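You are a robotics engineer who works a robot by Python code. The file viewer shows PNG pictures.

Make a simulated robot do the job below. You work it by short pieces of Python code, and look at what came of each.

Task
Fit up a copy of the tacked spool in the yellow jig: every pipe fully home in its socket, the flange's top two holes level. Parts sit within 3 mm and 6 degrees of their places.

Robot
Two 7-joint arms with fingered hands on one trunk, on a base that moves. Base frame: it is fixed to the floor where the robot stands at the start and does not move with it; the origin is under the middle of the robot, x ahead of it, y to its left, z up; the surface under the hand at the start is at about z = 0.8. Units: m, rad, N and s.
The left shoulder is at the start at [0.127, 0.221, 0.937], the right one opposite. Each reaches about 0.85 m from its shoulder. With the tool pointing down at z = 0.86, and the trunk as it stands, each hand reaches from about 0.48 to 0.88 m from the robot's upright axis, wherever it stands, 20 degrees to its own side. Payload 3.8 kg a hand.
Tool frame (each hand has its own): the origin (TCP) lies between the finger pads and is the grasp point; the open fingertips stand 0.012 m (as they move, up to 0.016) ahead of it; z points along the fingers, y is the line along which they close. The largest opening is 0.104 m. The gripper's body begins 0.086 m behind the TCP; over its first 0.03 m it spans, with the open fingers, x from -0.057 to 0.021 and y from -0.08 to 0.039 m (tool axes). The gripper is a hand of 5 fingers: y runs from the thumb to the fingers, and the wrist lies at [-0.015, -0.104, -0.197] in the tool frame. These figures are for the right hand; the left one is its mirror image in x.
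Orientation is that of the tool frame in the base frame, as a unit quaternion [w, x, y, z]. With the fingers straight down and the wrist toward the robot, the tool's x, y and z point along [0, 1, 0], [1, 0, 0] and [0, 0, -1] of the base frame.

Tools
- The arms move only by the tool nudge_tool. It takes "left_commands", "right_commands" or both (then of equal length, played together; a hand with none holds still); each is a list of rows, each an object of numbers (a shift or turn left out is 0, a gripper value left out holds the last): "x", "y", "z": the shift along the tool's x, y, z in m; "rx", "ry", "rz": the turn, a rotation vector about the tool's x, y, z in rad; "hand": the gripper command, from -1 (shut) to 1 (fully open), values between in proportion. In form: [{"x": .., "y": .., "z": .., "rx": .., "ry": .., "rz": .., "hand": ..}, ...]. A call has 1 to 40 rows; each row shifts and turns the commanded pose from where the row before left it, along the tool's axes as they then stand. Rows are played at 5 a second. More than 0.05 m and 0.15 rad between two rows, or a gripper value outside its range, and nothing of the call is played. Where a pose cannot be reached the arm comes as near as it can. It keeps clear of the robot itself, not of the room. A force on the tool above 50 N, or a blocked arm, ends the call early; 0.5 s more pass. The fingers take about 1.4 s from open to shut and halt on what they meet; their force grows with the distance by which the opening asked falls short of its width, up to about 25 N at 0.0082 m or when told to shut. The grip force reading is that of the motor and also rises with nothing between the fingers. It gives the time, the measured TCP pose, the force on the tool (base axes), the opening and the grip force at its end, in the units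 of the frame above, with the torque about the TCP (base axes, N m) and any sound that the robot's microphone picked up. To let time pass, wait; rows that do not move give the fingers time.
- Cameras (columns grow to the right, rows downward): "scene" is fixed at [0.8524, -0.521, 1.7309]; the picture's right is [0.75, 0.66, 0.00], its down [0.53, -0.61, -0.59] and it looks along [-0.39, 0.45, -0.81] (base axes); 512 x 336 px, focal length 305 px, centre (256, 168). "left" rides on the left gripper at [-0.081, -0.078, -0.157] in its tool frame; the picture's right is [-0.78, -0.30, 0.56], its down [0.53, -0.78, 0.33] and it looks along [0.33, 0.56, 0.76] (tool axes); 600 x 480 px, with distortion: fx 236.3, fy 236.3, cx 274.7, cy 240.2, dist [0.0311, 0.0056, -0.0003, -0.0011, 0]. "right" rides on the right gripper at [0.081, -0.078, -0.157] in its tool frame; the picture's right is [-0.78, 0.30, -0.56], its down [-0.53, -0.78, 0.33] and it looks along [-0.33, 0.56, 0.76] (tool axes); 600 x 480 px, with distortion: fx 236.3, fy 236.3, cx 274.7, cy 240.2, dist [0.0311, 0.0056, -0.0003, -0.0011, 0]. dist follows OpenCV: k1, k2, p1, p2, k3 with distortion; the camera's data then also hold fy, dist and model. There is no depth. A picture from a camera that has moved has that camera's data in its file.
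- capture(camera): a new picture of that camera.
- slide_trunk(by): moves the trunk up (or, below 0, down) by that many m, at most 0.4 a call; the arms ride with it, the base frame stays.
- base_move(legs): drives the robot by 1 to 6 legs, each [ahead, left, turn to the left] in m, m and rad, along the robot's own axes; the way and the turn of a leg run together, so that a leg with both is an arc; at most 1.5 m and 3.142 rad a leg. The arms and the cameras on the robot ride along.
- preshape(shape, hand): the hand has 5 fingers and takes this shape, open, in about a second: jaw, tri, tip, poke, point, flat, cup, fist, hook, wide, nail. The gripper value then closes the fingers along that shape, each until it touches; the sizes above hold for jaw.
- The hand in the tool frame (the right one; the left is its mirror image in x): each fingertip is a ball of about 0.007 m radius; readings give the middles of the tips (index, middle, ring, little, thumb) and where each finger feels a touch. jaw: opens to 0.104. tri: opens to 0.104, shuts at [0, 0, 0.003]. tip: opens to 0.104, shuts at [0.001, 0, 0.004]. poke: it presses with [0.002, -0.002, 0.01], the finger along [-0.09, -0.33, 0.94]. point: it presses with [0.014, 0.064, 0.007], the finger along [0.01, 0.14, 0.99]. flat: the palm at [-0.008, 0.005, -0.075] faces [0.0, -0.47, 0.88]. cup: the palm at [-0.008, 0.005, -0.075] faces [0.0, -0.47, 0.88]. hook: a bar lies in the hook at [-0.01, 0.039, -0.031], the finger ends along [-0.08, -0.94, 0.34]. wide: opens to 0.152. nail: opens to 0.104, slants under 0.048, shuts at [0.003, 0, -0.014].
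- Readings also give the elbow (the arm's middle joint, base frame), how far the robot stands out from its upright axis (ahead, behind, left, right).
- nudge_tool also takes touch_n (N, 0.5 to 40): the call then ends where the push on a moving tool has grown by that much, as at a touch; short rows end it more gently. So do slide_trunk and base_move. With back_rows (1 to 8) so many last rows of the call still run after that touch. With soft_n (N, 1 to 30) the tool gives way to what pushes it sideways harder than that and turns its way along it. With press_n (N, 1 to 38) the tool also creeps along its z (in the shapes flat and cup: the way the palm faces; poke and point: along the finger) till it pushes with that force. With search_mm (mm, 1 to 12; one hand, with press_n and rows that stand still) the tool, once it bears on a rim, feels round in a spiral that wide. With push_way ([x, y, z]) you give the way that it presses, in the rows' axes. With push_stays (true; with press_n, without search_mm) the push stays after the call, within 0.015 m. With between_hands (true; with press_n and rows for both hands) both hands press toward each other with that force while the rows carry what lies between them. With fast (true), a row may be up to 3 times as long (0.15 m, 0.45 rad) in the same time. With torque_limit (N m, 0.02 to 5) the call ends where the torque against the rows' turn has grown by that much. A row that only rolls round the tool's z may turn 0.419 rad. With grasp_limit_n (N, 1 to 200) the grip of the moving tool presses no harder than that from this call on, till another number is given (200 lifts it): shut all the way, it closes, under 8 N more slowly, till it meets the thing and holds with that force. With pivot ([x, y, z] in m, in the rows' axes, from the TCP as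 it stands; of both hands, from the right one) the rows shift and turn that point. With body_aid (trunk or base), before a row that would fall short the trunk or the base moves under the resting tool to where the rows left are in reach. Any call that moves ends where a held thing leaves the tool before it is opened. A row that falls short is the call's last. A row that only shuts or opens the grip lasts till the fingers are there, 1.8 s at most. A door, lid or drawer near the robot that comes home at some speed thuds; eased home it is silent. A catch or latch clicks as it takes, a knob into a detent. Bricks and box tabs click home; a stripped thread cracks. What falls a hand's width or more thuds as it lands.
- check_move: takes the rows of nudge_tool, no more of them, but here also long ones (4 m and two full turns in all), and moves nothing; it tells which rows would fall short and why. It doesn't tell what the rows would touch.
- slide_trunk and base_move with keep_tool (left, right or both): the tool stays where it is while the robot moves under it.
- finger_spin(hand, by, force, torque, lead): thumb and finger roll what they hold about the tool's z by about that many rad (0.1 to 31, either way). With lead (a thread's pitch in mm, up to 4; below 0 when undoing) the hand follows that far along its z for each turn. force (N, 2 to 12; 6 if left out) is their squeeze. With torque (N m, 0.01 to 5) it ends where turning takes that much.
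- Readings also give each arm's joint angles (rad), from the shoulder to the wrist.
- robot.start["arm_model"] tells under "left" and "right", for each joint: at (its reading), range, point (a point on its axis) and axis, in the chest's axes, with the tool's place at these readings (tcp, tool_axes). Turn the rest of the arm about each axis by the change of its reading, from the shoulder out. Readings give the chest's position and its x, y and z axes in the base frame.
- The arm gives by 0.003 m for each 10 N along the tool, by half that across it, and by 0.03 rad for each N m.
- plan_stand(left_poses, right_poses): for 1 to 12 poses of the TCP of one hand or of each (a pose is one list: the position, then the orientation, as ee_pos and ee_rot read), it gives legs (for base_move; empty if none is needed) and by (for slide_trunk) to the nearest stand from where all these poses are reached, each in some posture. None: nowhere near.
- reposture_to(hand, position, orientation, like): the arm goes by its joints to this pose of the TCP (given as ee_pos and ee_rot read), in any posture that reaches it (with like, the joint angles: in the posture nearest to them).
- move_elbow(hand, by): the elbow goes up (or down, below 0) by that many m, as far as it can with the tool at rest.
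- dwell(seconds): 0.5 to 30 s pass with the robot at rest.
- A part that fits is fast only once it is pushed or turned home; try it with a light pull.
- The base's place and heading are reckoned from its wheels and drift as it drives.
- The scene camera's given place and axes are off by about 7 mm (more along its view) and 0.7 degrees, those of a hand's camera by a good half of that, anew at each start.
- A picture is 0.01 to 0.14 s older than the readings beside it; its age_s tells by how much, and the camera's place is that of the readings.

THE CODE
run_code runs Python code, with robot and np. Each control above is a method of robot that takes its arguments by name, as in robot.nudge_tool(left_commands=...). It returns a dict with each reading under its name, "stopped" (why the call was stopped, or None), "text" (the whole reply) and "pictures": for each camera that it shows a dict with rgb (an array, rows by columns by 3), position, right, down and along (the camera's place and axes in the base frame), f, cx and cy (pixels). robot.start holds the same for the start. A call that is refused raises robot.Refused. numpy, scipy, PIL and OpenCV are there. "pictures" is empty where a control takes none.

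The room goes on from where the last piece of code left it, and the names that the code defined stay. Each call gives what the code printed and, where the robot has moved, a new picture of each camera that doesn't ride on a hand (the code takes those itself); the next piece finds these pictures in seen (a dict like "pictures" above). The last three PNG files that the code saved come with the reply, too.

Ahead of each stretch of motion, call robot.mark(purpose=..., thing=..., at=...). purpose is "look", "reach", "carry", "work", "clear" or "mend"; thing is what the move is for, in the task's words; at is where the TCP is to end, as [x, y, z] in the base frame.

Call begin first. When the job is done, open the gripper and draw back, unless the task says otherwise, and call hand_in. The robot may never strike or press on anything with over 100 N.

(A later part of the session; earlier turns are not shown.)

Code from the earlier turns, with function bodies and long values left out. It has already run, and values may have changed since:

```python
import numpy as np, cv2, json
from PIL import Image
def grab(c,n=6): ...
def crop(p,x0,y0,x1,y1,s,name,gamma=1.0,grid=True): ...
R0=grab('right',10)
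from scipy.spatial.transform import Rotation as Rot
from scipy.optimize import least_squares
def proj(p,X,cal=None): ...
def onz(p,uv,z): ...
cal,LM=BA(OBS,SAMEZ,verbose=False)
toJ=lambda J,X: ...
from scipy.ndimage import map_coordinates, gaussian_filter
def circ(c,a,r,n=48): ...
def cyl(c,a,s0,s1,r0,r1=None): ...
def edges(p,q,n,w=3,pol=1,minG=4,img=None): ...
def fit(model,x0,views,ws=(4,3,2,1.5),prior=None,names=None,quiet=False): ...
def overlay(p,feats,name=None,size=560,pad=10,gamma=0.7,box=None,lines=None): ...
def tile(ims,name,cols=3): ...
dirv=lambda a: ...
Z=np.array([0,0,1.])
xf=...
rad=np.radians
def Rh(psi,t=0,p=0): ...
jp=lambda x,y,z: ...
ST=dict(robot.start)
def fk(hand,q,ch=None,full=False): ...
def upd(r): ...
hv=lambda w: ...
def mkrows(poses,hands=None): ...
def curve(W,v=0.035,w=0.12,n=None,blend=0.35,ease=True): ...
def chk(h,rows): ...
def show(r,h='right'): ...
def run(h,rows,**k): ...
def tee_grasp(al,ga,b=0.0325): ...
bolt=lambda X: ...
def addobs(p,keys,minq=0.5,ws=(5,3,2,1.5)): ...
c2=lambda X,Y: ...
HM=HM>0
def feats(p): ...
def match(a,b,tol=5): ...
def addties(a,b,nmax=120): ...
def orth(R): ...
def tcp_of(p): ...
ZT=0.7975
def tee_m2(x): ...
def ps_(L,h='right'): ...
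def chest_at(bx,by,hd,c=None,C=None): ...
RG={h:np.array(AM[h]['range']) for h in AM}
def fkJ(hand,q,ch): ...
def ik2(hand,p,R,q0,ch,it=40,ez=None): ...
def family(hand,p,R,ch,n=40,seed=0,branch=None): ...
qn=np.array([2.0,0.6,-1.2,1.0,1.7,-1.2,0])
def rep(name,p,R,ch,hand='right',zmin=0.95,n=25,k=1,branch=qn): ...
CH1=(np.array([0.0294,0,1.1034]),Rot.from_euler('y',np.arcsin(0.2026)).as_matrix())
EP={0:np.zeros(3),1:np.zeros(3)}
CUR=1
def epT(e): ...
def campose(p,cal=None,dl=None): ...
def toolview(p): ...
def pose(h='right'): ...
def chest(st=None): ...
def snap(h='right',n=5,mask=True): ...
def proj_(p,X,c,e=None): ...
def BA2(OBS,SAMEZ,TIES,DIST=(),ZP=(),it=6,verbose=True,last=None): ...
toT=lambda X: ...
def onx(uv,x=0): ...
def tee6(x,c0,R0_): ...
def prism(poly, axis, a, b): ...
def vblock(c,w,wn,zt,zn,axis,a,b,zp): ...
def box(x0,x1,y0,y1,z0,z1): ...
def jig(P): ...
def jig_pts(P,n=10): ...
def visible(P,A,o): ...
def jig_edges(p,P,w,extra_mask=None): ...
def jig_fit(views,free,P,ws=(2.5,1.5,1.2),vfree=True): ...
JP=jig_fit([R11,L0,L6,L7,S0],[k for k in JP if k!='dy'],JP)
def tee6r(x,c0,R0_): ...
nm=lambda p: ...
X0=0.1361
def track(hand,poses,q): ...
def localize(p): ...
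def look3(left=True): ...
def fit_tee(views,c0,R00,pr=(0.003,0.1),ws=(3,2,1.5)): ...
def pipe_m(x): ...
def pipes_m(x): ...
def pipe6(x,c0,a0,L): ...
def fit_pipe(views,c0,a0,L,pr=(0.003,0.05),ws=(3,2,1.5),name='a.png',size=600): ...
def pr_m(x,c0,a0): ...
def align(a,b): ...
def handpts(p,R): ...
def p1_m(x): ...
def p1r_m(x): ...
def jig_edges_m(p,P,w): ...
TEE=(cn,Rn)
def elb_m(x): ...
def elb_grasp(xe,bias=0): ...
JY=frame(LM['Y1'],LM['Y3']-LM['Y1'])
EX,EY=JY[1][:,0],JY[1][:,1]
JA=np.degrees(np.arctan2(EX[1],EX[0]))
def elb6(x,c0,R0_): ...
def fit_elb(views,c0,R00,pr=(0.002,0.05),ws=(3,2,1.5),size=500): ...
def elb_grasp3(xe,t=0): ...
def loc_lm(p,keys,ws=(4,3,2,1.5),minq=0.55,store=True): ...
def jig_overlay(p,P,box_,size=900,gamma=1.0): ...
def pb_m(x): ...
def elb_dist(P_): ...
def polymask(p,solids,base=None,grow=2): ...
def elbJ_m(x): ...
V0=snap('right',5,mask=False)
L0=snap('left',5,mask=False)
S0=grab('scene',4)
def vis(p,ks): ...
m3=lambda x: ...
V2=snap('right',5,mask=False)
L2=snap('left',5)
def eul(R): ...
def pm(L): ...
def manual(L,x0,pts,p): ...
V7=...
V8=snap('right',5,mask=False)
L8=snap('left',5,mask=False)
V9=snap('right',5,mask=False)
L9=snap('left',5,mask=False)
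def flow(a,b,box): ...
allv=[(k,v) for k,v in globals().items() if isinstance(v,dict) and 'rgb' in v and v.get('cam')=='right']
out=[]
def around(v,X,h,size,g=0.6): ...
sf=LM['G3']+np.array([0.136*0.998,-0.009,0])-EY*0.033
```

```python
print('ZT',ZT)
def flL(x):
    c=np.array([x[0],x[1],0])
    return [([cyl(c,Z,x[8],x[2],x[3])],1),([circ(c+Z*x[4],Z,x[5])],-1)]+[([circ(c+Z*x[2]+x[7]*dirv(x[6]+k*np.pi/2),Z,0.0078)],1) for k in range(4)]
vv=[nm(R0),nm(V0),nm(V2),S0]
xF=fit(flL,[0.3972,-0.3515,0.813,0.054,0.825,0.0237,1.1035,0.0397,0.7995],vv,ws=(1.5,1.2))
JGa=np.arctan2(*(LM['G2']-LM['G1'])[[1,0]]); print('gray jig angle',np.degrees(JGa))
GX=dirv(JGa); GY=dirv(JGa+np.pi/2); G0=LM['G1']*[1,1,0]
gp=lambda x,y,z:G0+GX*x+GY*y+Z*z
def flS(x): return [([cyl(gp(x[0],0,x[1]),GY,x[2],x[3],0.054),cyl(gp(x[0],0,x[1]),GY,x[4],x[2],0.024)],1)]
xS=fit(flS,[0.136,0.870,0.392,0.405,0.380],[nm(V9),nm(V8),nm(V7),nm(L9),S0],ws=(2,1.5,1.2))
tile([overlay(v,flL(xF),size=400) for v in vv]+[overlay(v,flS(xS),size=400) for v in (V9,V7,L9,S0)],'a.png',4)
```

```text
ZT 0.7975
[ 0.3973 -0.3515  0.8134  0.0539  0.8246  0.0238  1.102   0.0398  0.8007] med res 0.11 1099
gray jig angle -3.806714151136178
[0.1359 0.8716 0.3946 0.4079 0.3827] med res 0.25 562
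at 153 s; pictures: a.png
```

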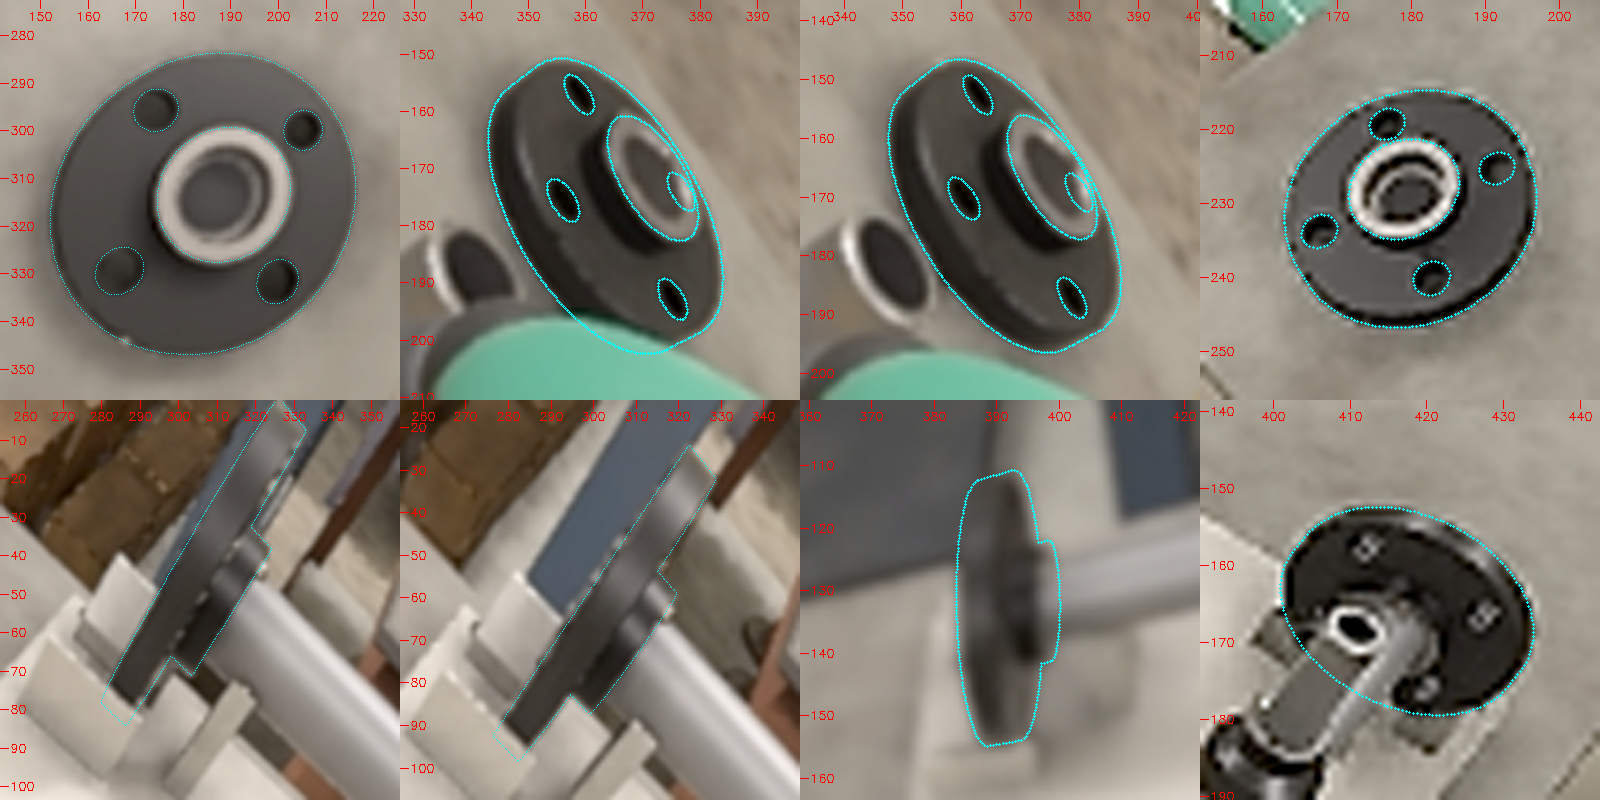

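```python
TIPS=np.array([[0.006,0.061,0.003],[-0.011,0.061,0.004],[-0.028,0.061,0.0],[-0.043,0.055,-0.019],[0,-0.058,0.002]])
def flframe(T,RE=0.0595,lift=(0.0015,0.0,0.001)):
    r,l,th=T[2],T[3],T[4]
    n=np.cross(r-th,l-th); n/=np.linalg.norm(n); n*=-np.sign(n[2])
    for _ in range(3):
        r2,l2,t2=r-n*lift[0],l-n*lift[1],th-n*lift[2]
        n=np.cross(r2-t2,l2-t2); n/=np.linalg.norm(n); n*=-np.sign(n[2])
    m=(r2+l2)/2; d=(m-t2)/np.linalg.norm(m-t2); c=t2+d*(np.linalg.norm(m-t2)+0.0013)/2
    return c,np.array([d,np.cross(n,d),n]).T   # columns d,e,n in tool
cT,FT=flframe(TIPS); print(cT,FT); print('tips in flange frame',np.round((TIPS-cT)@FT,4))
print('wrist',(np.array([-0.015,-0.104,-0.197])-cT)@FT,'cam',(np.array([0.081,-0.078,-0.157])-cT)@FT)
def pickpose(a,c=np.array([0.3973,-0.3515,0.8080])):
    d=dirv(rad(a)); Fw=np.array([d,np.cross(Z,d),Z]).T; R=Fw@FT.T; return c-R@cT,R
def placepose(delta,y=0.418,z=0.8705):
    n=-EY; d=-EX*np.cos(rad(delta))+Z*np.sin(rad(delta)); Fw=np.array([d,np.cross(n,d),n]).T; R=Fw@FT.T; return jp(X0,y,z)-R@cT,R
for dl in (0,8,12,16):
    p,R=placepose(dl); print(dl,eul(R),'tips',np.round(toJ(JY,p+TIPS@R.T)-[X0,0,0.8705],3).tolist(),'wrist',np.round(toJ(JY,p+R@[-0.015,-0.104,-0.197]),3),'cam',np.round(toJ(JY,p+R@[0.081,-0.078,-0.157]),3))
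for hd in (32,50,65,80):
    rep(f'place hd{hd}',*placepose(12),chest_at(0,0,hd,*CH1),n=30,k=2,zmin=0.9,branch=None)
for a in (-72,18,108,198):
    for s in (12,):
        rep(f'pick {a}',*pickpose(a+s),chest(),n=30,k=2,zmin=0.9,branch=None)
```

```text
[-0.0186  0.0005 -0.0033] [[-0.2897  0.5502  0.7831]
 [ 0.9523  0.2475  0.1785]
 [-0.0956  0.7975 -0.5957]]
tips in flange frame [[ 0.0499  0.0335  0.0263]
 [ 0.0547  0.025   0.0124]
 [ 0.0601  0.0124  0.0015]
 [ 0.0605 -0.0124  0.    ]
 [-0.0616 -0.      0.001 ]]
wrist [-0.082  -0.1783  0.0996] cam [-0.0889 -0.0872  0.1556]
0 [-163.5  -33.4   17.2] tips [[-0.05, 0.392, -0.034], [-0.055, 0.406, -0.025], [-0.06, 0.416, -0.012], [-0.061, 0.418, 0.012], [0.062, 0.417, 0.0]] wrist [0.218 0.318 1.049] cam [0.225 0.262 0.958]
8 [-168.8  -35.8    8. ] tips [[-0.054, 0.392, -0.026], [-0.058, 0.406, -0.017], [-0.061, 0.416, -0.004], [-0.058, 0.418, 0.021], [0.061, 0.417, -0.009]] wrist [0.242 0.318 1.036] cam [0.236 0.262 0.944]
12 [-171.7  -36.8    3.2] tips [[-0.056, 0.392, -0.022], [-0.059, 0.406, -0.013], [-0.061, 0.417, 0.0], [-0.057, 0.418, 0.025], [0.06, 0.417, -0.013]] wrist [0.253 0.318 1.028] cam [0.241 0.262 0.937]
16 [-174.6  -37.5   -1.8] tips [[-0.057, 0.392, -0.018], [-0.06, 0.406, -0.009], [-0.061, 0.416, 0.005], [-0.055, 0.418, 0.029], [0.059, 0.417, -0.017]] wrist [0.264 0.318 1.019] cam [0.246 0.262 0.93 ]
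place hd32 none
place hd50 margin 0.75 [ 1.7   0.72 -1.66  1.12 -0.71  1.26  0.72] elbow [ 0.5  -0.02  1.08] wrist [0.62 0.28 1.03]
place hd50 margin 0.7 [ 1.61  0.72 -1.5   1.12 -0.83  1.3   0.77] elbow [ 0.5  -0.02  1.06] wrist [0.62 0.28 1.03]
place hd65 margin 0.74 [ 1.34  1.19 -1.2   1.43 -0.9   1.27  0.85] elbow [ 0.52 -0.03  1.05] wrist [0.62 0.28 1.03]
place hd65 margin 0.7 [ 1.22  1.17 -1.03  1.43 -0.96  1.31  0.88] elbow [ 0.52 -0.03  1.04] wrist [0.62 0.28 1.03]
place hd80 margin 0.85 [ 1.3   1.67 -1.33  1.62 -0.66  1.15  0.7 ] elbow [ 0.52 -0.02  1.1 ] wrist [0.62 0.28 1.03]
place hd80 margin 0.72 [ 0.23  1.85 -0.48  1.62 -0.33  1.05  0.48] elbow [0.51 0.   1.16] wrist [0.62 0.28 1.03]
pick -72 margin 0.13 [-0.15  2.07 -1.66  2.38  2.06  1.72  0.97] elbow [ 0.35 -0.36  1.2 ] wrist [ 0.2  -0.37  0.91]
pick -72 margin 0.13 [-0.01  2.08 -1.77  2.38 -1.12 -1.66 -2.2 ] elbow [ 0.34 -0.37  1.21] wrist [ 0.2  -0.37  0.91]
pick 18 margin 0.49 [ 1.06  2.08 -2.    1.49  0.14  1.51  1.57] elbow [ 0.24 -0.43  1.16] wrist [ 0.42 -0.55  0.91]
pick 18 margin 0.47 [ 1.14  2.1  -2.02  1.49  0.1   1.51  1.61] elbow [ 0.23 -0.43  1.16] wrist [ 0.42 -0.55  0.91]
pick 108 margin 0.34 [-0.62  2.23 -0.53  1.53 -0.41  1.66  0.89] elbow [ 0.42 -0.28  1.19] wrist [ 0.59 -0.33  0.91]
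pick 108 margin 0.2 [-0.75  2.36 -0.59  1.53 -0.26  1.61  0.76] elbow [ 0.44 -0.24  1.18] wrist [ 0.59 -0.33  0.91]
pick 198 none
at 153 s; pictures: none, as the robot has not moved
```

```python
def wing(x,sg):
    xt,zt,al,th,y0,y1=x[:6]
    u=np.array([-sg*np.cos(al),0,-np.sin(al)]); nrm=np.array([sg*np.sin(al),0,-np.cos(al)])
    A=np.array([X0+sg*xt,0,zt]); Ln=(zt-0.8105)/np.sin(al); B=A+nrm*th; Ln2=(B[2]-0.8105)/np.sin(al)
    P=[A,A+u*Ln,B,B+u*Ln2]
    return [jp(q[0],y,q[2]) for y in (y0,y1) for q in P]
pts={'V7':[((-1,4),(100.5,286)),((-1,0),(162,309)),((-1,6),(101,291.5)),((-1,2),(160.5,314.5)),((-1,5),(119,268)),((-1,1),(169.5,291)),((1,4),(170.5,197.5)),((1,5),(154,222))]}
tile([crop(V7,85,185,225,325,6,None,1.0),crop(V8,85,180,235,330,5.6,None,1.0)],'a.png')
def f(x): return np.concatenate([proj(V7,wing(x,s)[i])-np.array(uv) for (s,i),uv in pts['V7']])
s=least_squares(f,[0.047,0.846,rad(45),0.006,0.384,0.432],x_scale=1e-3); print(s.x,np.degrees(s.x[2]),np.round(s.fun,1))
xw=s.x
for v in (V8,V9,L2): print([np.round(proj(v,wing(xw,s_)[i]),0).tolist() for s_ in (-1,1) for i in (0,4,2,6)])
```

```text
[0.0465 0.8387 0.927  0.0036 0.3875 0.434 ] 53.11394510788539 [ 1.3 -1.4 -0.3  2.5 -2.1 -2.9 -1.3  0.6  0.1  0.9 -0.8  2.   0.9  1.1 -0.6  3.9]
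[[173.0, 308.0], [110.0, 278.0], [170.0, 312.0], [107.0, 283.0], [226.0, 218.0], [182.0, 190.0], [227.0, 217.0], [183.0, 189.0]]
[[150.0, 299.0], [81.0, 267.0], [147.0, 303.0], [78.0, 272.0], [211.0, 208.0], [164.0, 179.0], [211.0, 207.0], [165.0, 178.0]]
[[382.0, 288.0], [362.0, 285.0], [382.0, 289.0], [362.0, 286.0], [385.0, 251.0], [366.0, 250.0], [386.0, 250.0], [366.0, 249.0]]
at 153 s; pictures: a.png
```

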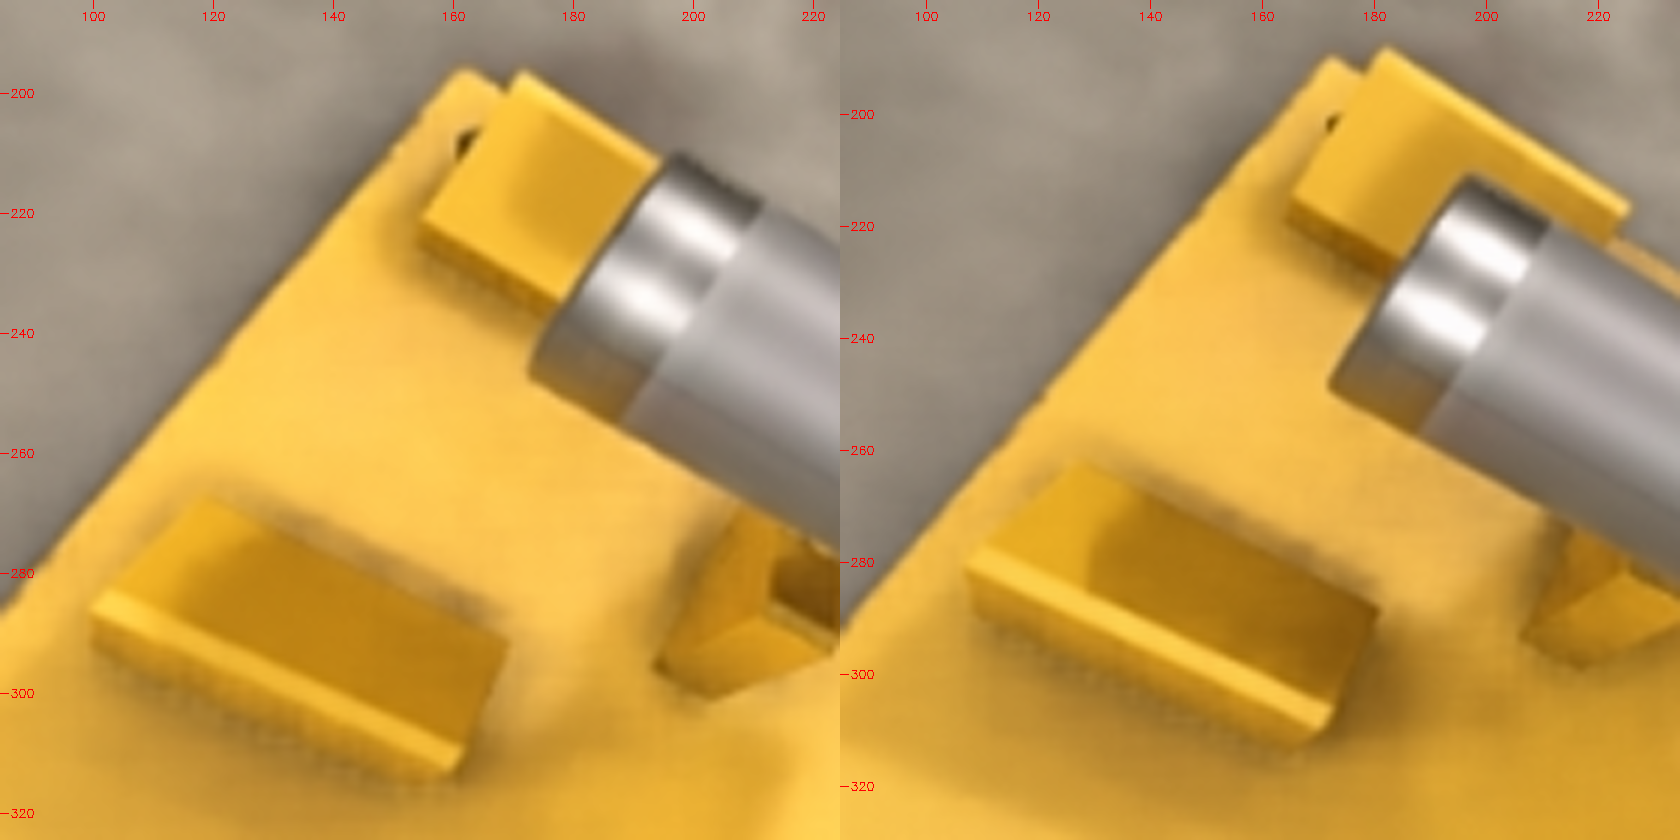

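```python
def wpt(x,sg,k,e):
    xo,xt,zt,xi,zi,y0,y1,xc=x
    q={'to':(xo,zt),'ti':(xt,zt),'ob':(xo,0.8105),'lo':(xi,zi),'ib':(xi,0.8105)}[k]
    return jp(xc+sg*q[0],(y0,y1)[e],q[1])
ob=[(V7,-1,'ti',1,102.5,282.5),(V7,-1,'ti',0,162,308.5),(V7,-1,'to',1,99.5,286),(V7,-1,'to',0,159.5,313),(V7,-1,'ob',1,100,292),(V7,-1,'ob',0,152,316.5),(V7,-1,'lo',1,119,266.5),(V7,-1,'lo',0,169.5,291.5),(V7,1,'to',1,171.5,196),(V7,1,'ti',1,169.5,199.5),(V7,1,'lo',1,155,220),(V7,1,'ib',1,154,225),
(V8,-1,'ti',1,109.5,277),(V8,-1,'ti',0,172.5,306),(V8,-1,'to',1,106.5,281),(V8,-1,'to',0,170,310.5),(V8,-1,'lo',1,127.5,261.5),(V8,-1,'lo',0,181,288.5),(V8,1,'to',1,182,188),(V8,1,'to',0,226,216.5),(V8,1,'ti',0,224,220),(V8,1,'lo',1,164.5,214.5)]
s=least_squares(lambda x:np.concatenate([proj(v,wpt(x,sg,k,e))-[a,b] for v,sg,k,e,a,b in ob]),[0.052,0.047,0.84,0.028,0.82,0.386,0.432,X0],x_scale=1e-3); xw=s.x; print(xw,np.round(np.abs(s.fun).max(),1))
u=np.array([xw[1]-xw[3],xw[2]-xw[4]]); u/=np.linalg.norm(u); print('slope',np.degrees(np.arctan2(u[1],u[0])),'seat z',xw[4]-xw[3]*u[1]/u[0]+0.054/u[0])
```

```text
[0.0485 0.0451 0.8379 0.0263 0.8201 0.3885 0.4347 0.1362] 1.2
slope 43.43146109661473 seat z 0.869534237730248
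at 153 s; pictures: none, as the robot has not moved
```

```python
def gridov(v,box,s,xpl):
    tv=toolview(v); b=crop(v,*box,s,None,0.7)
    for y in np.arange(-0.08,0.081,0.01):
        for z in np.arange(-0.05,0.011,0.01):
            if abs(y)<0.035: continue
            u=proj(tv,np.array([xpl if y>0 else 0,y,z])); X,Y=int((u[0]-box[0]+.5)*s),int((u[1]-box[1]+.5)*s)
            cv2.circle(b,(X,Y),2,(0,255,255) if abs(abs(y)-0.06)>1e-6 else (255,0,0),-1)
    return b
tile([gridov(R0,(220,300,350,400),7,0.007),gridov(R0,(260,170,390,270),7,0.007)],'a.png')
print(R0['st']['right_fingertips'])
lv=[(k,v) for k,v in globals().items() if isinstance(v,dict) and 'rgb' in v and v.get('cam')=='left']; print([(k,v.get('st',{}).get('t')) for k,v in lv])
```

```text
[[0.0065, 0.0582, 0.0034], [-0.0108, 0.0596, 0.0039], [-0.0279, 0.0592, -0.0002], [-0.0437, 0.0569, -0.0192], [-0.0006, -0.0592, 0.0021]]
[('v', 130.2), ('L0', 126.6), ('b', 153.0), ('L5', 10.0), ('L6', 22.0), ('L7', 147.2), ('L11', 35.3), ('L', 153.0), ('L12', 36.8), ('L14', 42.7), ('L15', 46.8), ('L16', 51.0), ('L21', 62.1), ('L28', 83.0), ('L29', 85.8), ('L30', 88.7), ('L33', 94.8), ('L1', 128.9), ('L2', 130.2), ('L7n', 147.2), ('L8', 149.8), ('L8n', 149.8), ('L9', 153.0)]
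at 153 s; pictures: a.png
```

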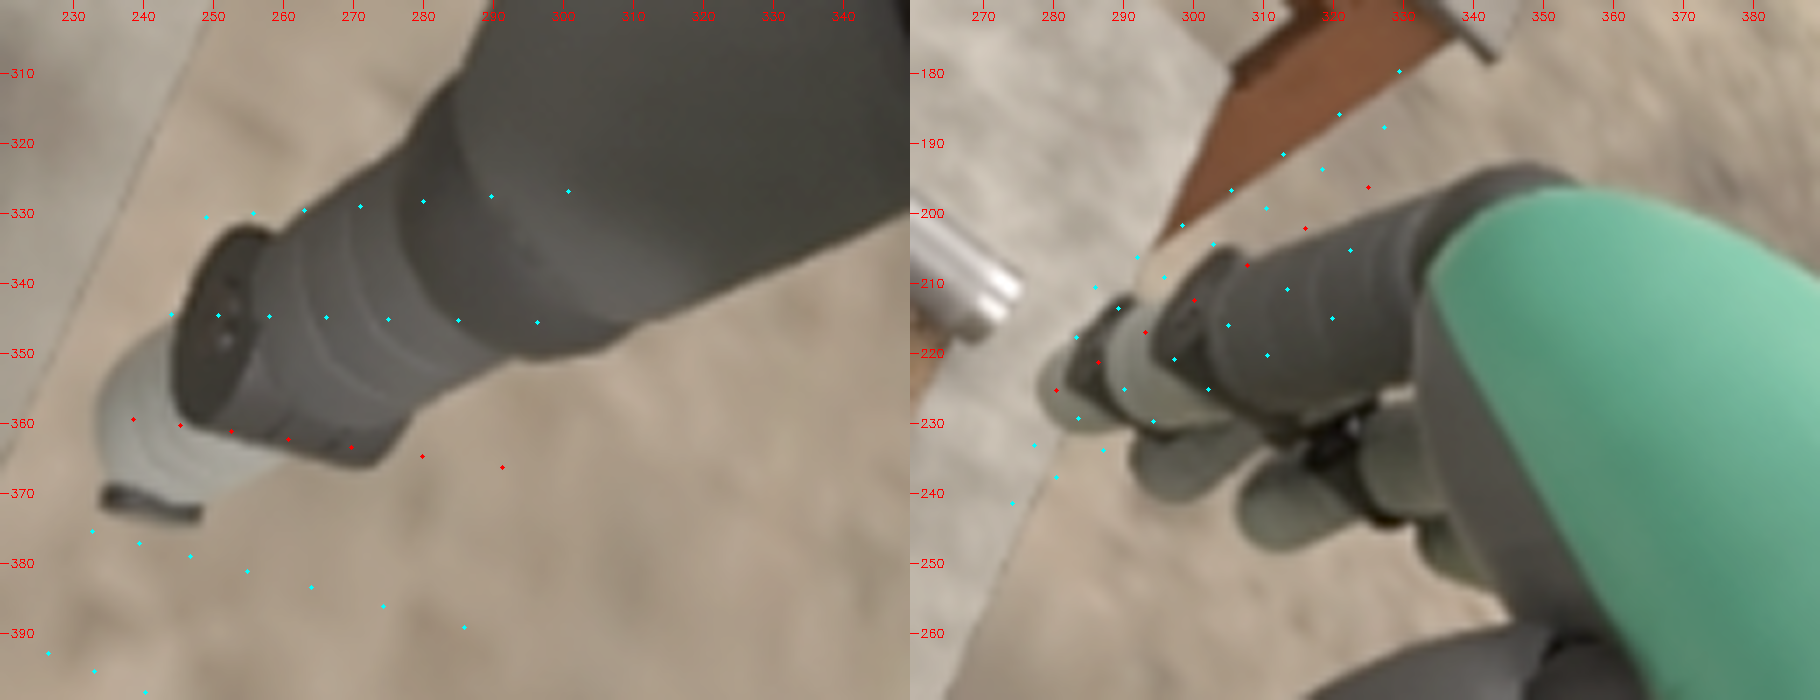

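```python
S9=grab('scene',6)
tile([crop(R0,60,230,330,480,2.8,None,0.8),crop(S9,120,150,250,270,5.8,None,0.8)],'a.png')
def edge_line(v,A,B,z=0.8005,w=4,pol=0):
    P=np.linspace(np.r_[A,z],np.r_[B,z],40); q=proj(v,P); t=np.gradient(q,axis=0); t/=np.linalg.norm(t,axis=1)[:,None]; n=np.c_[-t[:,1],t[:,0]]
    e=edges(v,q,n,w,pol,minG=2); return onz(v,e,z)
print(onz(S9,np.array([[134,232.],[150,217],[222,163]]),0.8005))
```

```text
[[ 0.2844 -0.4533  0.8005]
 [ 0.2798 -0.3848  0.8005]
 [ 0.3023 -0.0593  0.8005]]
at 153 s; pictures: a.png
```

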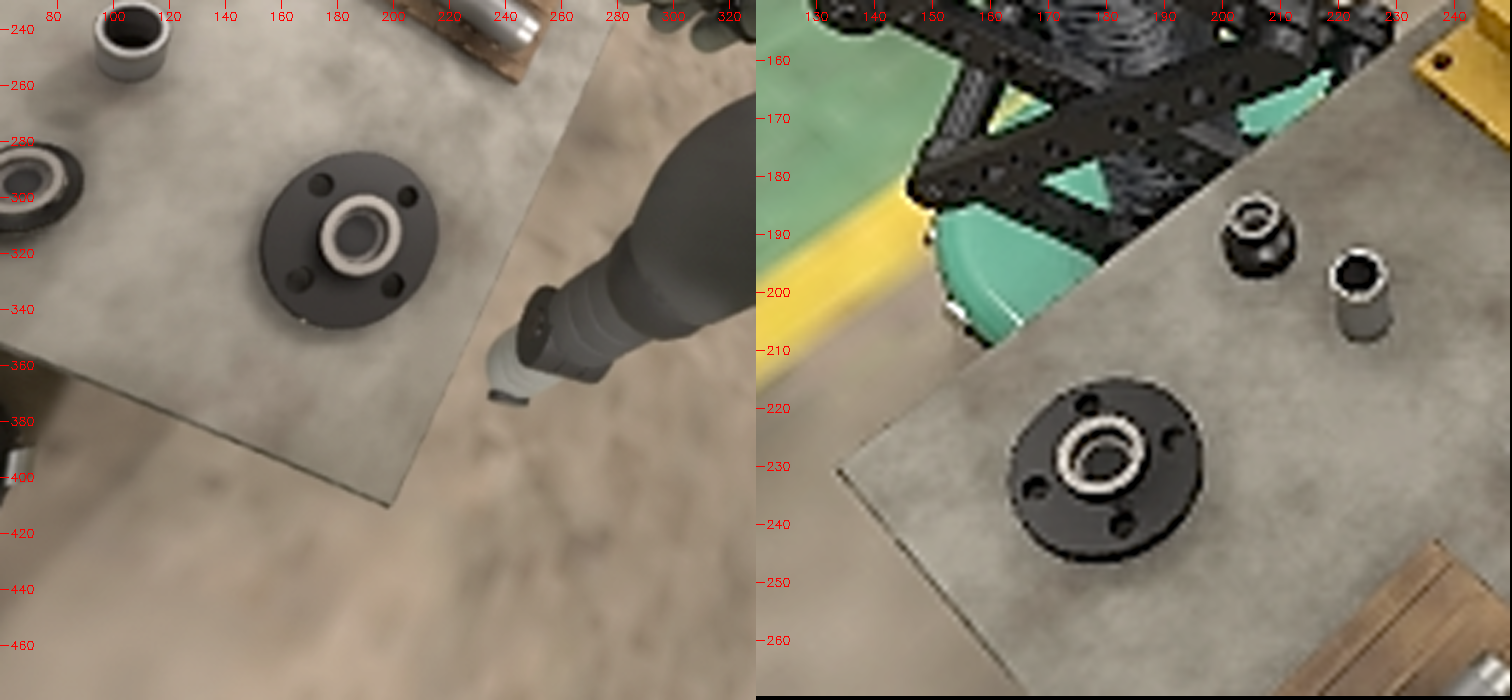

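```python
print(onz(R0,np.array([[61,351.5],[130,381],[198.5,410],[279,230]]),0.8005)); print(onz(S9,np.array([[134,230.5],[165,206],[190,187.5],[215,169],[162,264]]),0.8005))
def Rpinch(a,th=0):
    # hand pointing along azimuth a, thumb on top; th = how far the flange has been stood up (deg)
    d=dirv(rad(a)); z=d*np.cos(rad(th))-Z*np.sin(rad(th)); y=-Z*np.cos(rad(th))-d*np.sin(rad(th)); return np.array([np.cross(y,z),y,z]).T
ch=chest()
for psi in (0,60,90,120,150):
    rep(f'hub {psi}',np.array([0.397,-0.351,0.824]),Rh(psi),ch,n=16,zmin=0.9,branch=None); rep(f'   at edge',np.array([0.305,-0.351,0.824]),Rh(psi),ch,n=16,zmin=0.9,branch=None)
for a in (18,-4,-25):
    c=np.array([0.305,-0.351,0.807]); d=dirv(rad(a)); piv=c+d*0.054
    for th in (0,45,85):
        R=Rpinch(a,th); rep(f'pinch a{a} th{th}',piv-R[:,2]*0.092,R,ch,n=16,k=2,zmin=0.85,branch=None)
rep('place',jp(X0,0.41,0.908),Rh(JA+90),ch,n=20,k=3,zmin=0.9,branch=None)
```

```text
[[ 0.2901 -0.2263  0.8005]
 [ 0.2819 -0.3262  0.8005]
 [ 0.274  -0.4472  0.8005]
 [ 0.686  -0.4673  0.8005]]
[[ 0.2799 -0.4501  0.8005]
 [ 0.2848 -0.3241  0.8005]
 [ 0.2932 -0.2156  0.8005]
 [ 0.3024 -0.0972  0.8005]
 [ 0.4376 -0.4612  0.8005]]
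hub 0 margin 0.01 [ 1.59  0.21  1.87  2.5  -0.7  -1.92 -2.08] elbow [ 0.46 -0.08  1.03] wrist [ 0.29 -0.37  1.02]
   at edge none
hub 60 margin 0.32 [2.65 0.59 1.69 2.12 1.25 1.35 0.13] elbow [ 0.4  -0.23  1.26] wrist [ 0.36 -0.45  1.02]
   at edge margin 0.18 [ 2.79  0.68  1.45  2.26  1.13  1.32 -0.11] elbow [ 0.38 -0.27  1.27] wrist [ 0.27 -0.45  1.02]
hub 90 margin 0.49 [ 2.48  0.56  1.8   1.98  1.05  1.46 -0.13] elbow [ 0.43 -0.21  1.24] wrist [ 0.41 -0.46  1.02]
   at edge margin 0.15 [-0.93  0.19  1.43  2.17  1.84 -1.86 -1.63] elbow [ 0.01 -0.36  0.97] wrist [ 0.32 -0.46  1.02]
hub 120 margin 0.05 [ 1.71  0.32  1.76  1.91  1.29  1.95 -0.68] elbow [ 0.47 -0.11  1.07] wrist [ 0.46 -0.43  1.02]
   at edge margin 0.05 [ 1.56  0.34  1.78  2.15  1.29  1.96 -1.  ] elbow [ 0.46 -0.12  1.03] wrist [ 0.37 -0.43  1.02]
hub 150 margin 0.09 [ 1.55  0.15  1.68  1.93  1.24  1.92 -1.1 ] elbow [ 0.45 -0.06  1.02] wrist [ 0.49 -0.39  1.02]
   at edge margin 0.2 [ 1.49  0.14  1.73  2.2   1.24  1.81 -1.36] elbow [ 0.45 -0.06  1.01] wrist [ 0.4  -0.39  1.02]
pinch a18 th0 margin 0.12 [ 0.29  1.82 -2.45  2.22 -1.62 -1.68 -0.31] elbow [ 0.31 -0.41  1.14] wrist [ 0.08 -0.41  0.91]
pinch a18 th0 margin 0.1 [ 0.31  1.83 -2.46  2.22  1.52  1.67  2.83] elbow [ 0.31 -0.41  1.15] wrist [ 0.08 -0.41  0.91]
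pinch a18 th45 none
pinch a18 th85 margin 0.14 [ 1.42 -0.17  1.36  2.38  1.19  1.7  -2.03] elbow [0.4  0.01 1.  ] wrist [ 0.43 -0.3   1.1 ]
pinch a18 th85 margin 0.0 [ 1.09 -0.07  1.23  2.38 -1.81 -2.    1.01] elbow [ 0.38 -0.03  0.91] wrist [ 0.43 -0.3   1.1 ]
pinch a-4 th0 margin 0.07 [ 2.67  1.47  1.46  2.45 -1.23 -1.92 -0.29] elbow [ 0.33 -0.4   1.09] wrist [ 0.07 -0.32  0.91]
pinch a-4 th0 margin 0.07 [ 0.28  1.72 -2.39  2.45  1.86  1.83  2.82] elbow [ 0.31 -0.41  1.11] wrist [ 0.07 -0.32  0.91]
pinch a-4 th45 none
pinch a-4 th85 margin 0.27 [ 1.78 -0.01  1.53  2.24  0.99  1.59 -1.61] elbow [ 0.44 -0.02  1.09] wrist [ 0.44 -0.35  1.1 ]
pinch a-4 th85 margin 0.17 [ 1.47  0.02  1.42  2.24  1.14  1.83 -1.74] elbow [ 0.43 -0.03  1.01] wrist [ 0.44 -0.35  1.1 ]
pinch a-25 th0 none
pinch a-25 th45 none
pinch a-25 th85 margin 0.19 [ 1.67  0.17  1.5   2.14  1.06  1.82 -1.41] elbow [ 0.46 -0.07  1.06] wrist [ 0.43 -0.39  1.1 ]
pinch a-25 th85 margin 0.07 [ 1.52  0.19  1.47  2.14  1.13  1.94 -1.48] elbow [ 0.45 -0.07  1.02] wrist [ 0.43 -0.39  1.1 ]
place margin 0.6 [ 1.48  0.2  -1.03  1.19  1.16 -1.23 -0.11] elbow [ 0.43 -0.03  1.02] wrist [0.52 0.28 1.11]
place margin 0.59 [ 1.45  0.19 -0.99  1.19  1.13 -1.25 -0.12] elbow [ 0.43 -0.03  1.01] wrist [0.52 0.28 1.11]
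place margin 0.56 [ 1.41  0.16 -0.91  1.19  1.07 -1.3  -0.14] elbow [ 0.43 -0.02  1.  ] wrist [0.52 0.28 1.11]
at 153 s; pictures: none, as the robot has not moved
```

```python
print([l for l in ST['text'].split('\n') if 'trunk' in l or 'stands' in l or 'robot x' in l])
def follow(hand,poses,q,ch,gain=0.3):
    rg=RG[hand]; mid=rg.mean(1); hw=(rg[:,1]-rg[:,0])/2; out=[]
    for p,R in poses:
        for k in range(3):
            q,e,pts=ik2(hand,p,R,q,ch,it=15)
            P_,Rt,J,pts=fkJ(hand,q,ch); nv=np.linalg.svd(J)[2][-1]; g=-(((q-mid)/hw)**5/hw); q=q+nv*np.clip(nv@g*gain,-0.08,0.08)
        q,e,pts=ik2(hand,p,R,q,ch,it=15); out.append((q.copy(),e,np.min(np.minimum(q-rg[:,0],rg[:,1]-q)),pts))
    return out
def seqF(psi,a,c1=np.array([0.302,-0.345,0.807])):
    c0=np.array([0.397,-0.3515,0.824]); piv=c1+dirv(rad(a))*0.054
    pp=lambda a_,th:(piv-Rpinch(a_,th)[:,2]*0.092,Rpinch(a_,th))
    W=[(c0+Z*0.06,Rh(psi)),(c0,Rh(psi)),(c1+Z*0.017,Rh(psi+a-18)),(c1+Z*0.06,Rh(psi+a-18)),(pp(a,0)[0]-dirv(rad(a))*0.05,Rpinch(a,0)),pp(a,0),pp(a,25),pp(a-10,50),pp(a-45,70),pp(a-80,90)]
    return W,curve(W,v=0.04,w=0.2,blend=0.0001,ease=False)
res=[]
for bx in (-0.22,-0.30):
  for by in (0.05,-0.08):
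    for hd in (-15,0,15):
        chh=chest_at(bx,by,hd,*CH1); W,ps=seqF(90,5)
        q,e,_=ik2('right',*W[0],[1.5,0.9,-1.2,1.2,1.3,-1.3,-0.8],chh)
        o=follow('right',[W[0]]*4+ps,q,chh)[4:]
        print(bx,by,hd,'maxerr %.3f'%max(x[1] for x in o),'minmargin %.2f'%min(x[2] for x in o),'at',int(np.argmin([x[2] for x in o])),'/',len(o),np.round(o[int(np.argmin([x[2] for x in o]))][0],2))
```

```text
['trunk travel left (down, up): [-0.175, 0.281]', 'robot x, y, heading: [0.0012, 0.0038, 0.56]', 'stands out: [0.627, 0.375, 0.384, 0.354]']
-0.22 0.05 -15 maxerr 0.065 minmargin 0.04 at 28 / 31 [ 1.79  0.09 -1.34  0.07  1.66 -1.92 -2.4 ]
-0.22 0.05 0 maxerr 1.274 minmargin 0.00 at 2 / 31 [ 2.97  0.74  0.34  0.03  2.02 -2.01 -3.  ]
-0.22 0.05 15 maxerr 0.032 minmargin 0.00 at 21 / 31 [ 0.01  2.57 -0.82  2.23  0.5   0.13 -1.21]
-0.22 -0.08 -15 maxerr 0.020 minmargin 0.16 at 16 / 31 [ 1.26  1.18 -1.64  2.35  0.19 -0.92 -1.71]
-0.22 -0.08 0 maxerr 0.000 minmargin 0.00 at 16 / 31 [ 0.92  1.57 -1.44  2.51 -0.   -0.89 -1.48]
-0.22 -0.08 15 maxerr 0.081 minmargin 0.00 at 12 / 31 [ 0.91  1.94 -1.12  2.51  0.97 -0.79 -1.21]
-0.3 0.05 -15 maxerr 0.140 minmargin 0.03 at 25 / 31 [ 1.79 -0.01 -1.4   0.07  1.47 -1.74 -2.86]
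-0.3 0.05 0 maxerr 0.094 minmargin 0.00 at 27 / 31 [ 1.8   0.3  -1.04  0.03  1.23 -1.9  -2.58]
-0.3 0.05 15 maxerr 0.055 minmargin 0.00 at 29 / 31 [-1.15  2.4   0.67  0.13  2.81 -1.91 -2.33]
-0.3 -0.08 -15 maxerr 0.097 minmargin 0.21 at 28 / 31 [ 1.75  0.11 -1.33  0.53  1.77 -1.8  -1.96]
-0.3 -0.08 0 maxerr 0.046 minmargin 0.15 at 28 / 31 [ 1.76  0.23 -1.24  0.21  1.64 -1.86 -2.14]
-0.3 -0.08 15 maxerr 0.000 minmargin 0.09 at 16 / 31 [ 0.78  1.8  -1.32  2.43 -0.02 -0.78 -1.24]
at 153 s; pictures: none, as the robot has not moved
```

```python
import time
t0=time.time()
def evalstand(bx,by,hd,psi=80,a=12,verbose=False):
    chh=chest_at(bx,by,hd,*CH1); W,ps=seqF(psi,a)
    best=None
    for q0 in ([1.5,1.2,-1.5,1.4,1.2,-1.3,-0.6],[1.0,1.8,-1.2,1.6,1.0,-1.2,-0.6]):
        q,e,_=ik2('right',*W[0],q0,chh)
        o=follow('right',[W[0]]*3+ps,q,chh)[3:]
        sc=min(x[2] for x in o)-10*max(x[1] for x in o)
        if best is None or sc>best[0]: best=(sc,o)
        if sc>0.15: break
    o=best[1]; k=int(np.argmin([x[2] for x in o]))
    sh=fk('right',o[0][0],chh,True)[2][1]
    print(bx,by,hd,'err %.3f'%max(x[1] for x in o),'margin %.2f'%o[k][2],'at',k,'/',len(o),np.round(o[k][0],2),'place dist %.2f'%np.linalg.norm(sh-[0.52,0.28,1.11]))
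    return o
for bx,by,hd in [(-0.05,0.2,0),(-0.05,0.2,-15),(-0.1,0.15,0),(-0.1,0.15,-15),(-0.15,0.1,0),(-0.15,0.1,-15),(-0.15,0.05,0),(-0.1,0.1,10),(-0.2,0,0),(-0.2,0,10),(-0.25,-0.05,5)]:
    evalstand(bx,by,hd)
print(time.time()-t0)
```

```text
-0.05 0.2 0 err 0.294 margin 0.00 at 13 / 31 [ 2.06  2.52 -1.93  2.11  1.65 -1.05 -3.  ] place dist 0.59
-0.05 0.2 -15 err 0.338 margin 0.00 at 13 / 31 [ 1.31  1.97 -1.52  2.07  1.92 -0.62 -3.  ] place dist 0.64
-0.1 0.15 0 err 0.280 margin 0.00 at 14 / 31 [ 1.87  2.42 -1.99  2.23  1.61 -0.71 -3.  ] place dist 0.65
-0.1 0.15 -15 err 0.291 margin 0.00 at 15 / 31 [ 1.73  1.95 -1.98  2.15  1.62 -0.46 -3.  ] place dist 0.71
-0.15 0.1 0 err 0.008 margin 0.00 at 21 / 31 [-0.04  2.57 -0.68  2.18  0.47  0.21 -1.47] place dist 0.72
-0.15 0.1 -15 err 0.019 margin 0.00 at 20 / 31 [ 0.3   1.62 -0.42  2.09  1.4  -0.67 -3.  ] place dist 0.78
-0.15 0.05 0 err 0.025 margin 0.00 at 21 / 31 [-0.04  2.57 -0.57  2.31  0.55  0.1  -1.46] place dist 0.75
-0.1 0.1 10 err 0.266 margin 0.00 at 13 / 31 [ 1.41  2.57 -1.83  2.39  1.76 -0.47 -2.86] place dist 0.64
-0.2 0 0 err 0.000 margin 0.09 at 15 / 31 [ 0.83  1.9  -1.3   2.43  0.32 -0.42 -1.53] place dist 0.82
-0.2 0 10 err 0.029 margin 0.00 at 21 / 31 [-0.    2.57 -0.64  2.34  0.82  0.05 -1.61] place dist 0.78
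-0.25 -0.05 5 err 0.000 margin 0.10 at 15 / 31 [ 1.04  1.77 -1.42  2.41  0.4  -0.61 -1.56] place dist 0.87
15.382530450820923
at 153 s; pictures: none, as the robot has not moved
```

```python
def basew():
    t,Rz=epT(EP[CUR]); b=ST['robot x, y, heading']; return (Rz@np.array([b[0],b[1],0])+t)[:2],np.degrees(b[2]+EP[CUR][2])
print(basew())
def asif(W,bx,by,hd):
    b,h=basew(); Rd=Rot.from_euler('z',rad(h-hd)).as_matrix()
    return [(Rd@(p-[bx,by,0])+np.r_[b,0],Rd@R) for p,R in W]
def test(W,bx,by,hd,pre=None,full=False):
    p,R=pose(); P=[(p,R)]+(pre if pre is not None else [(p+Z*0.1,R)])+asif(W,bx,by,hd)
    c=robot.check_move(right_commands=mkrows(P)); t=c['text']
    print(bx,by,hd,'|',t.split('\n')[0][:(900 if full else 230)]); return c
for st in [(-0.05,0.2,0),(-0.05,0.2,15),(-0.1,0.15,0),(-0.15,0.05,0),(-0.2,0,0),(-0.2,0,-15),(-0.25,-0.05,5),(-0.22,-0.08,-10)]:
    W,_=seqF(80,12); test([(np.array([0.45,-0.2,1.0]),Rh(40))]+W,*st)
```

```text
(array([0.0016, 0.0025]), np.float64(32.57227910031205))
-0.05 0.2 0 | right hand would fall short: row 7, 8, 9, 10 (row 7: joint 2, 7 at its end (1 is at the shoulder); short by 0.039 m and 0.855 rad; another posture of the arm reaches the last pose; with body_aid the robot looks for a place from wh
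-0.05 0.2 15 | right hand would fall short: row 7, 8, 9, 10, 11 (row 7: joint 2, 7 at its end (1 is at the shoulder); short by 0.059 m and 1.344 rad; another posture of the arm reaches the last pose; with body_aid the robot looks for a place fro
-0.1 0.15 0 | right hand would fall short: row 7, 8, 9, 10 (row 7: joint 7 at its end (1 is at the shoulder); short by 0.03 m and 0.663 rad; another posture of the arm reaches the last pose; with body_aid the robot looks for a place from which 
-0.15 0.05 0 | every row is in reach
-0.2 0 0 | every row is in reach
-0.2 0 -15 | right hand would fall short: row 3, 4, 12 (row 3: the arm is stretched; short by 0.015 m and 0.052 rad; the last pose is in reach with the trunk moved by -0.05 m; with body_aid the robot looks for a place from which the rows are i
-0.25 -0.05 5 | every row is in reach
-0.22 -0.08 -10 | every row is in reach
at 153 s; pictures: scene
```

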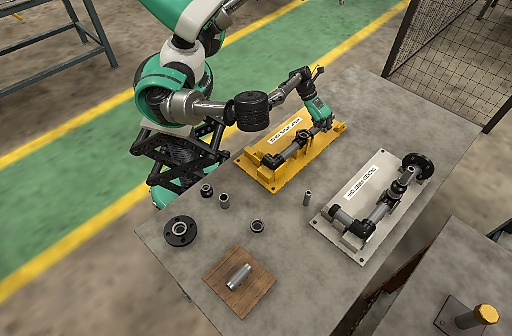

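```python
p,R=pose()
robot.mark(purpose='clear',thing='long pipe',at=list(map(float,p+Z*0.11)))
r=run('right',[dict(hand=hv(0.046))])
p,R=pose()
ps=curve([(p,R),(p+Z*0.04,Rh(JA,2,0)),(p+Z*0.12+[0.02,-0.07,0],Rh(25,0,0))],v=0.03,w=0.11)
rows=mkrows(ps,[None,None,None]+[hv(0.066)]*(len(ps)-4)); c=chk('right',rows)
if 'every row' in c['text']:
    r=run('right',rows)
    L10=snap('left',5,mask=False); V10=snap('right',5,mask=False)
    crop(L10,350,225,520,310,7,'a.png',0.8); Image.fromarray(V10['rgb']).save('r.png')
```

```text
t 155.8 stop: None | right [0.5001 0.2899 0.872 ] J [0.134  0.3154 0.872 ] open 0.0448 grip 0.0 F [-0.4, 1.0, -0.6] M [0.02, 0.02, 0.01] q [2.026, 0.288, -1.916, 1.618, 1.169, -1.475, 2.016]
    left_mean force: [-0.05, 0.1, 0.05]
    right_mean force: [0.41, 0.4, -0.63]
    right joints allow a turn about the tool's z of: [1.571, -3.316]
CHECK 8 every row is in reach
right fingertips at the last pose, as now bent (base frame): [[0.546, 0.236, 0.987], [0.553, 0.22, 0.987], [0.526, 0.19, 1.048], [0.53, 0.178, 1.054], [0.495, 0.203, 0.988]]
t 158.6 stop: None | right [0.5202 0.2195 0.99  ] J [0.1588 0.2465 0.99  ] open 0.0649 grip 0.0 F [0.3, -0.9, 0.9] M [0.0, 0.03, 0.01] q [2.203, 0.684, -1.784, 1.88, 1.278, -1.368, 1.361]
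    right joints allow a turn about the tool's z of: [2.094, -2.793]
at 159 s; pictures: scene, a.png, r.png
```

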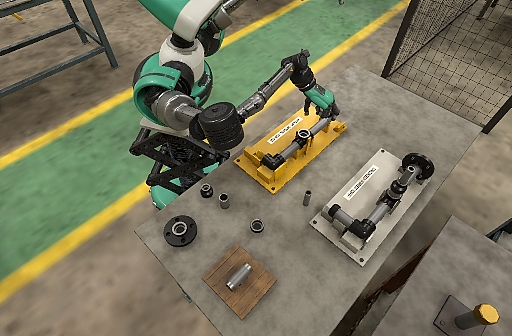

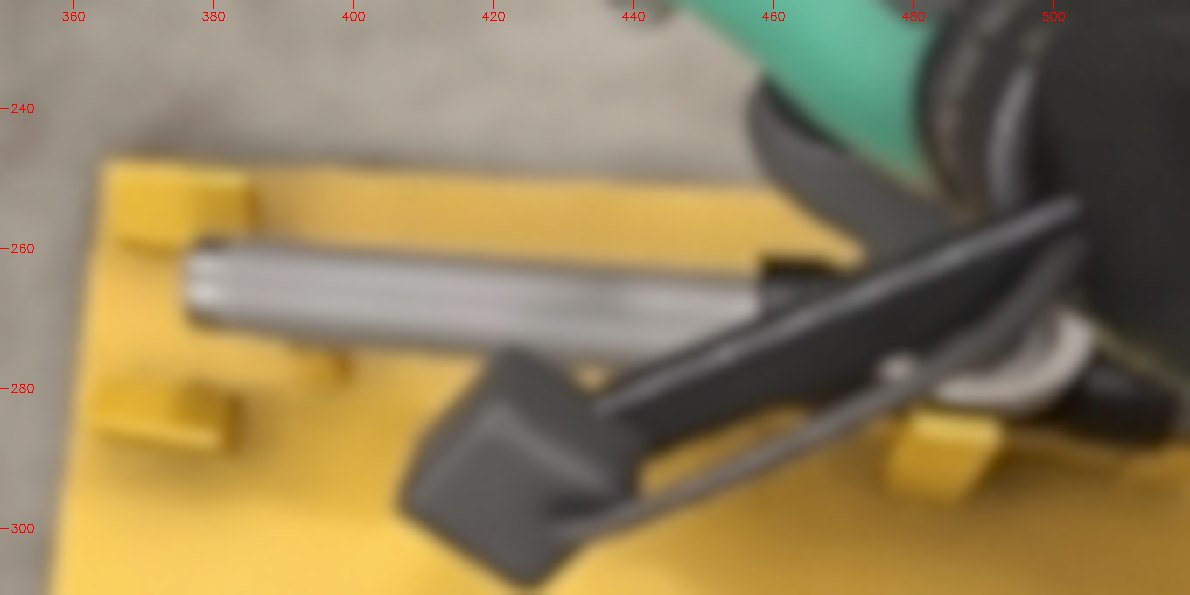

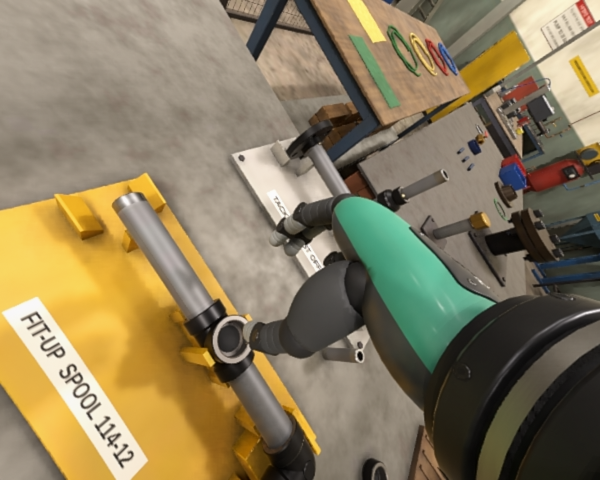

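```python
robot.mark(purpose='reach',thing='flange',at=[0.397,-0.3515,0.824])
r=upd(robot.base_move(legs=[[-0.2,0.04,rad(-30)]])); show(r); print(basew(),ST['robot x, y, heading'])
EP[2]=EP[1].copy() if isinstance(EP,dict) else None
CUR=2
V11=snap('right',5,mask=False); L11b=snap('left',5,mask=False)
Image.fromarray(V11['rgb']).save('r.png'); Image.fromarray(L11b['rgb']).save('l.png'); print(type(EP),EP)
```

```text
t 160.9 stop: None | right [ 0.3604 -0.0827  0.9911] J [ 0.0196 -0.0657  0.9911] open 0.0649 grip 0.0 F [-0.3, -0.3, 0.1] M [0.01, -0.01, 0.0] q [2.203, 0.684, -1.784, 1.88, 1.278, -1.368, 1.361]
(array([-0.1974, -0.0201]), np.float64(3.1795442101008113)) [-0.198, -0.0171, 0.047]
<class 'dict'> {0: array([-0.,  0., -0.]), 1: array([ 0.0004, -0.0013,  0.0085]), 2: array([ 0.0004, -0.0013,  0.0085])}
at 161 s; pictures: scene, r.png, l.png
```

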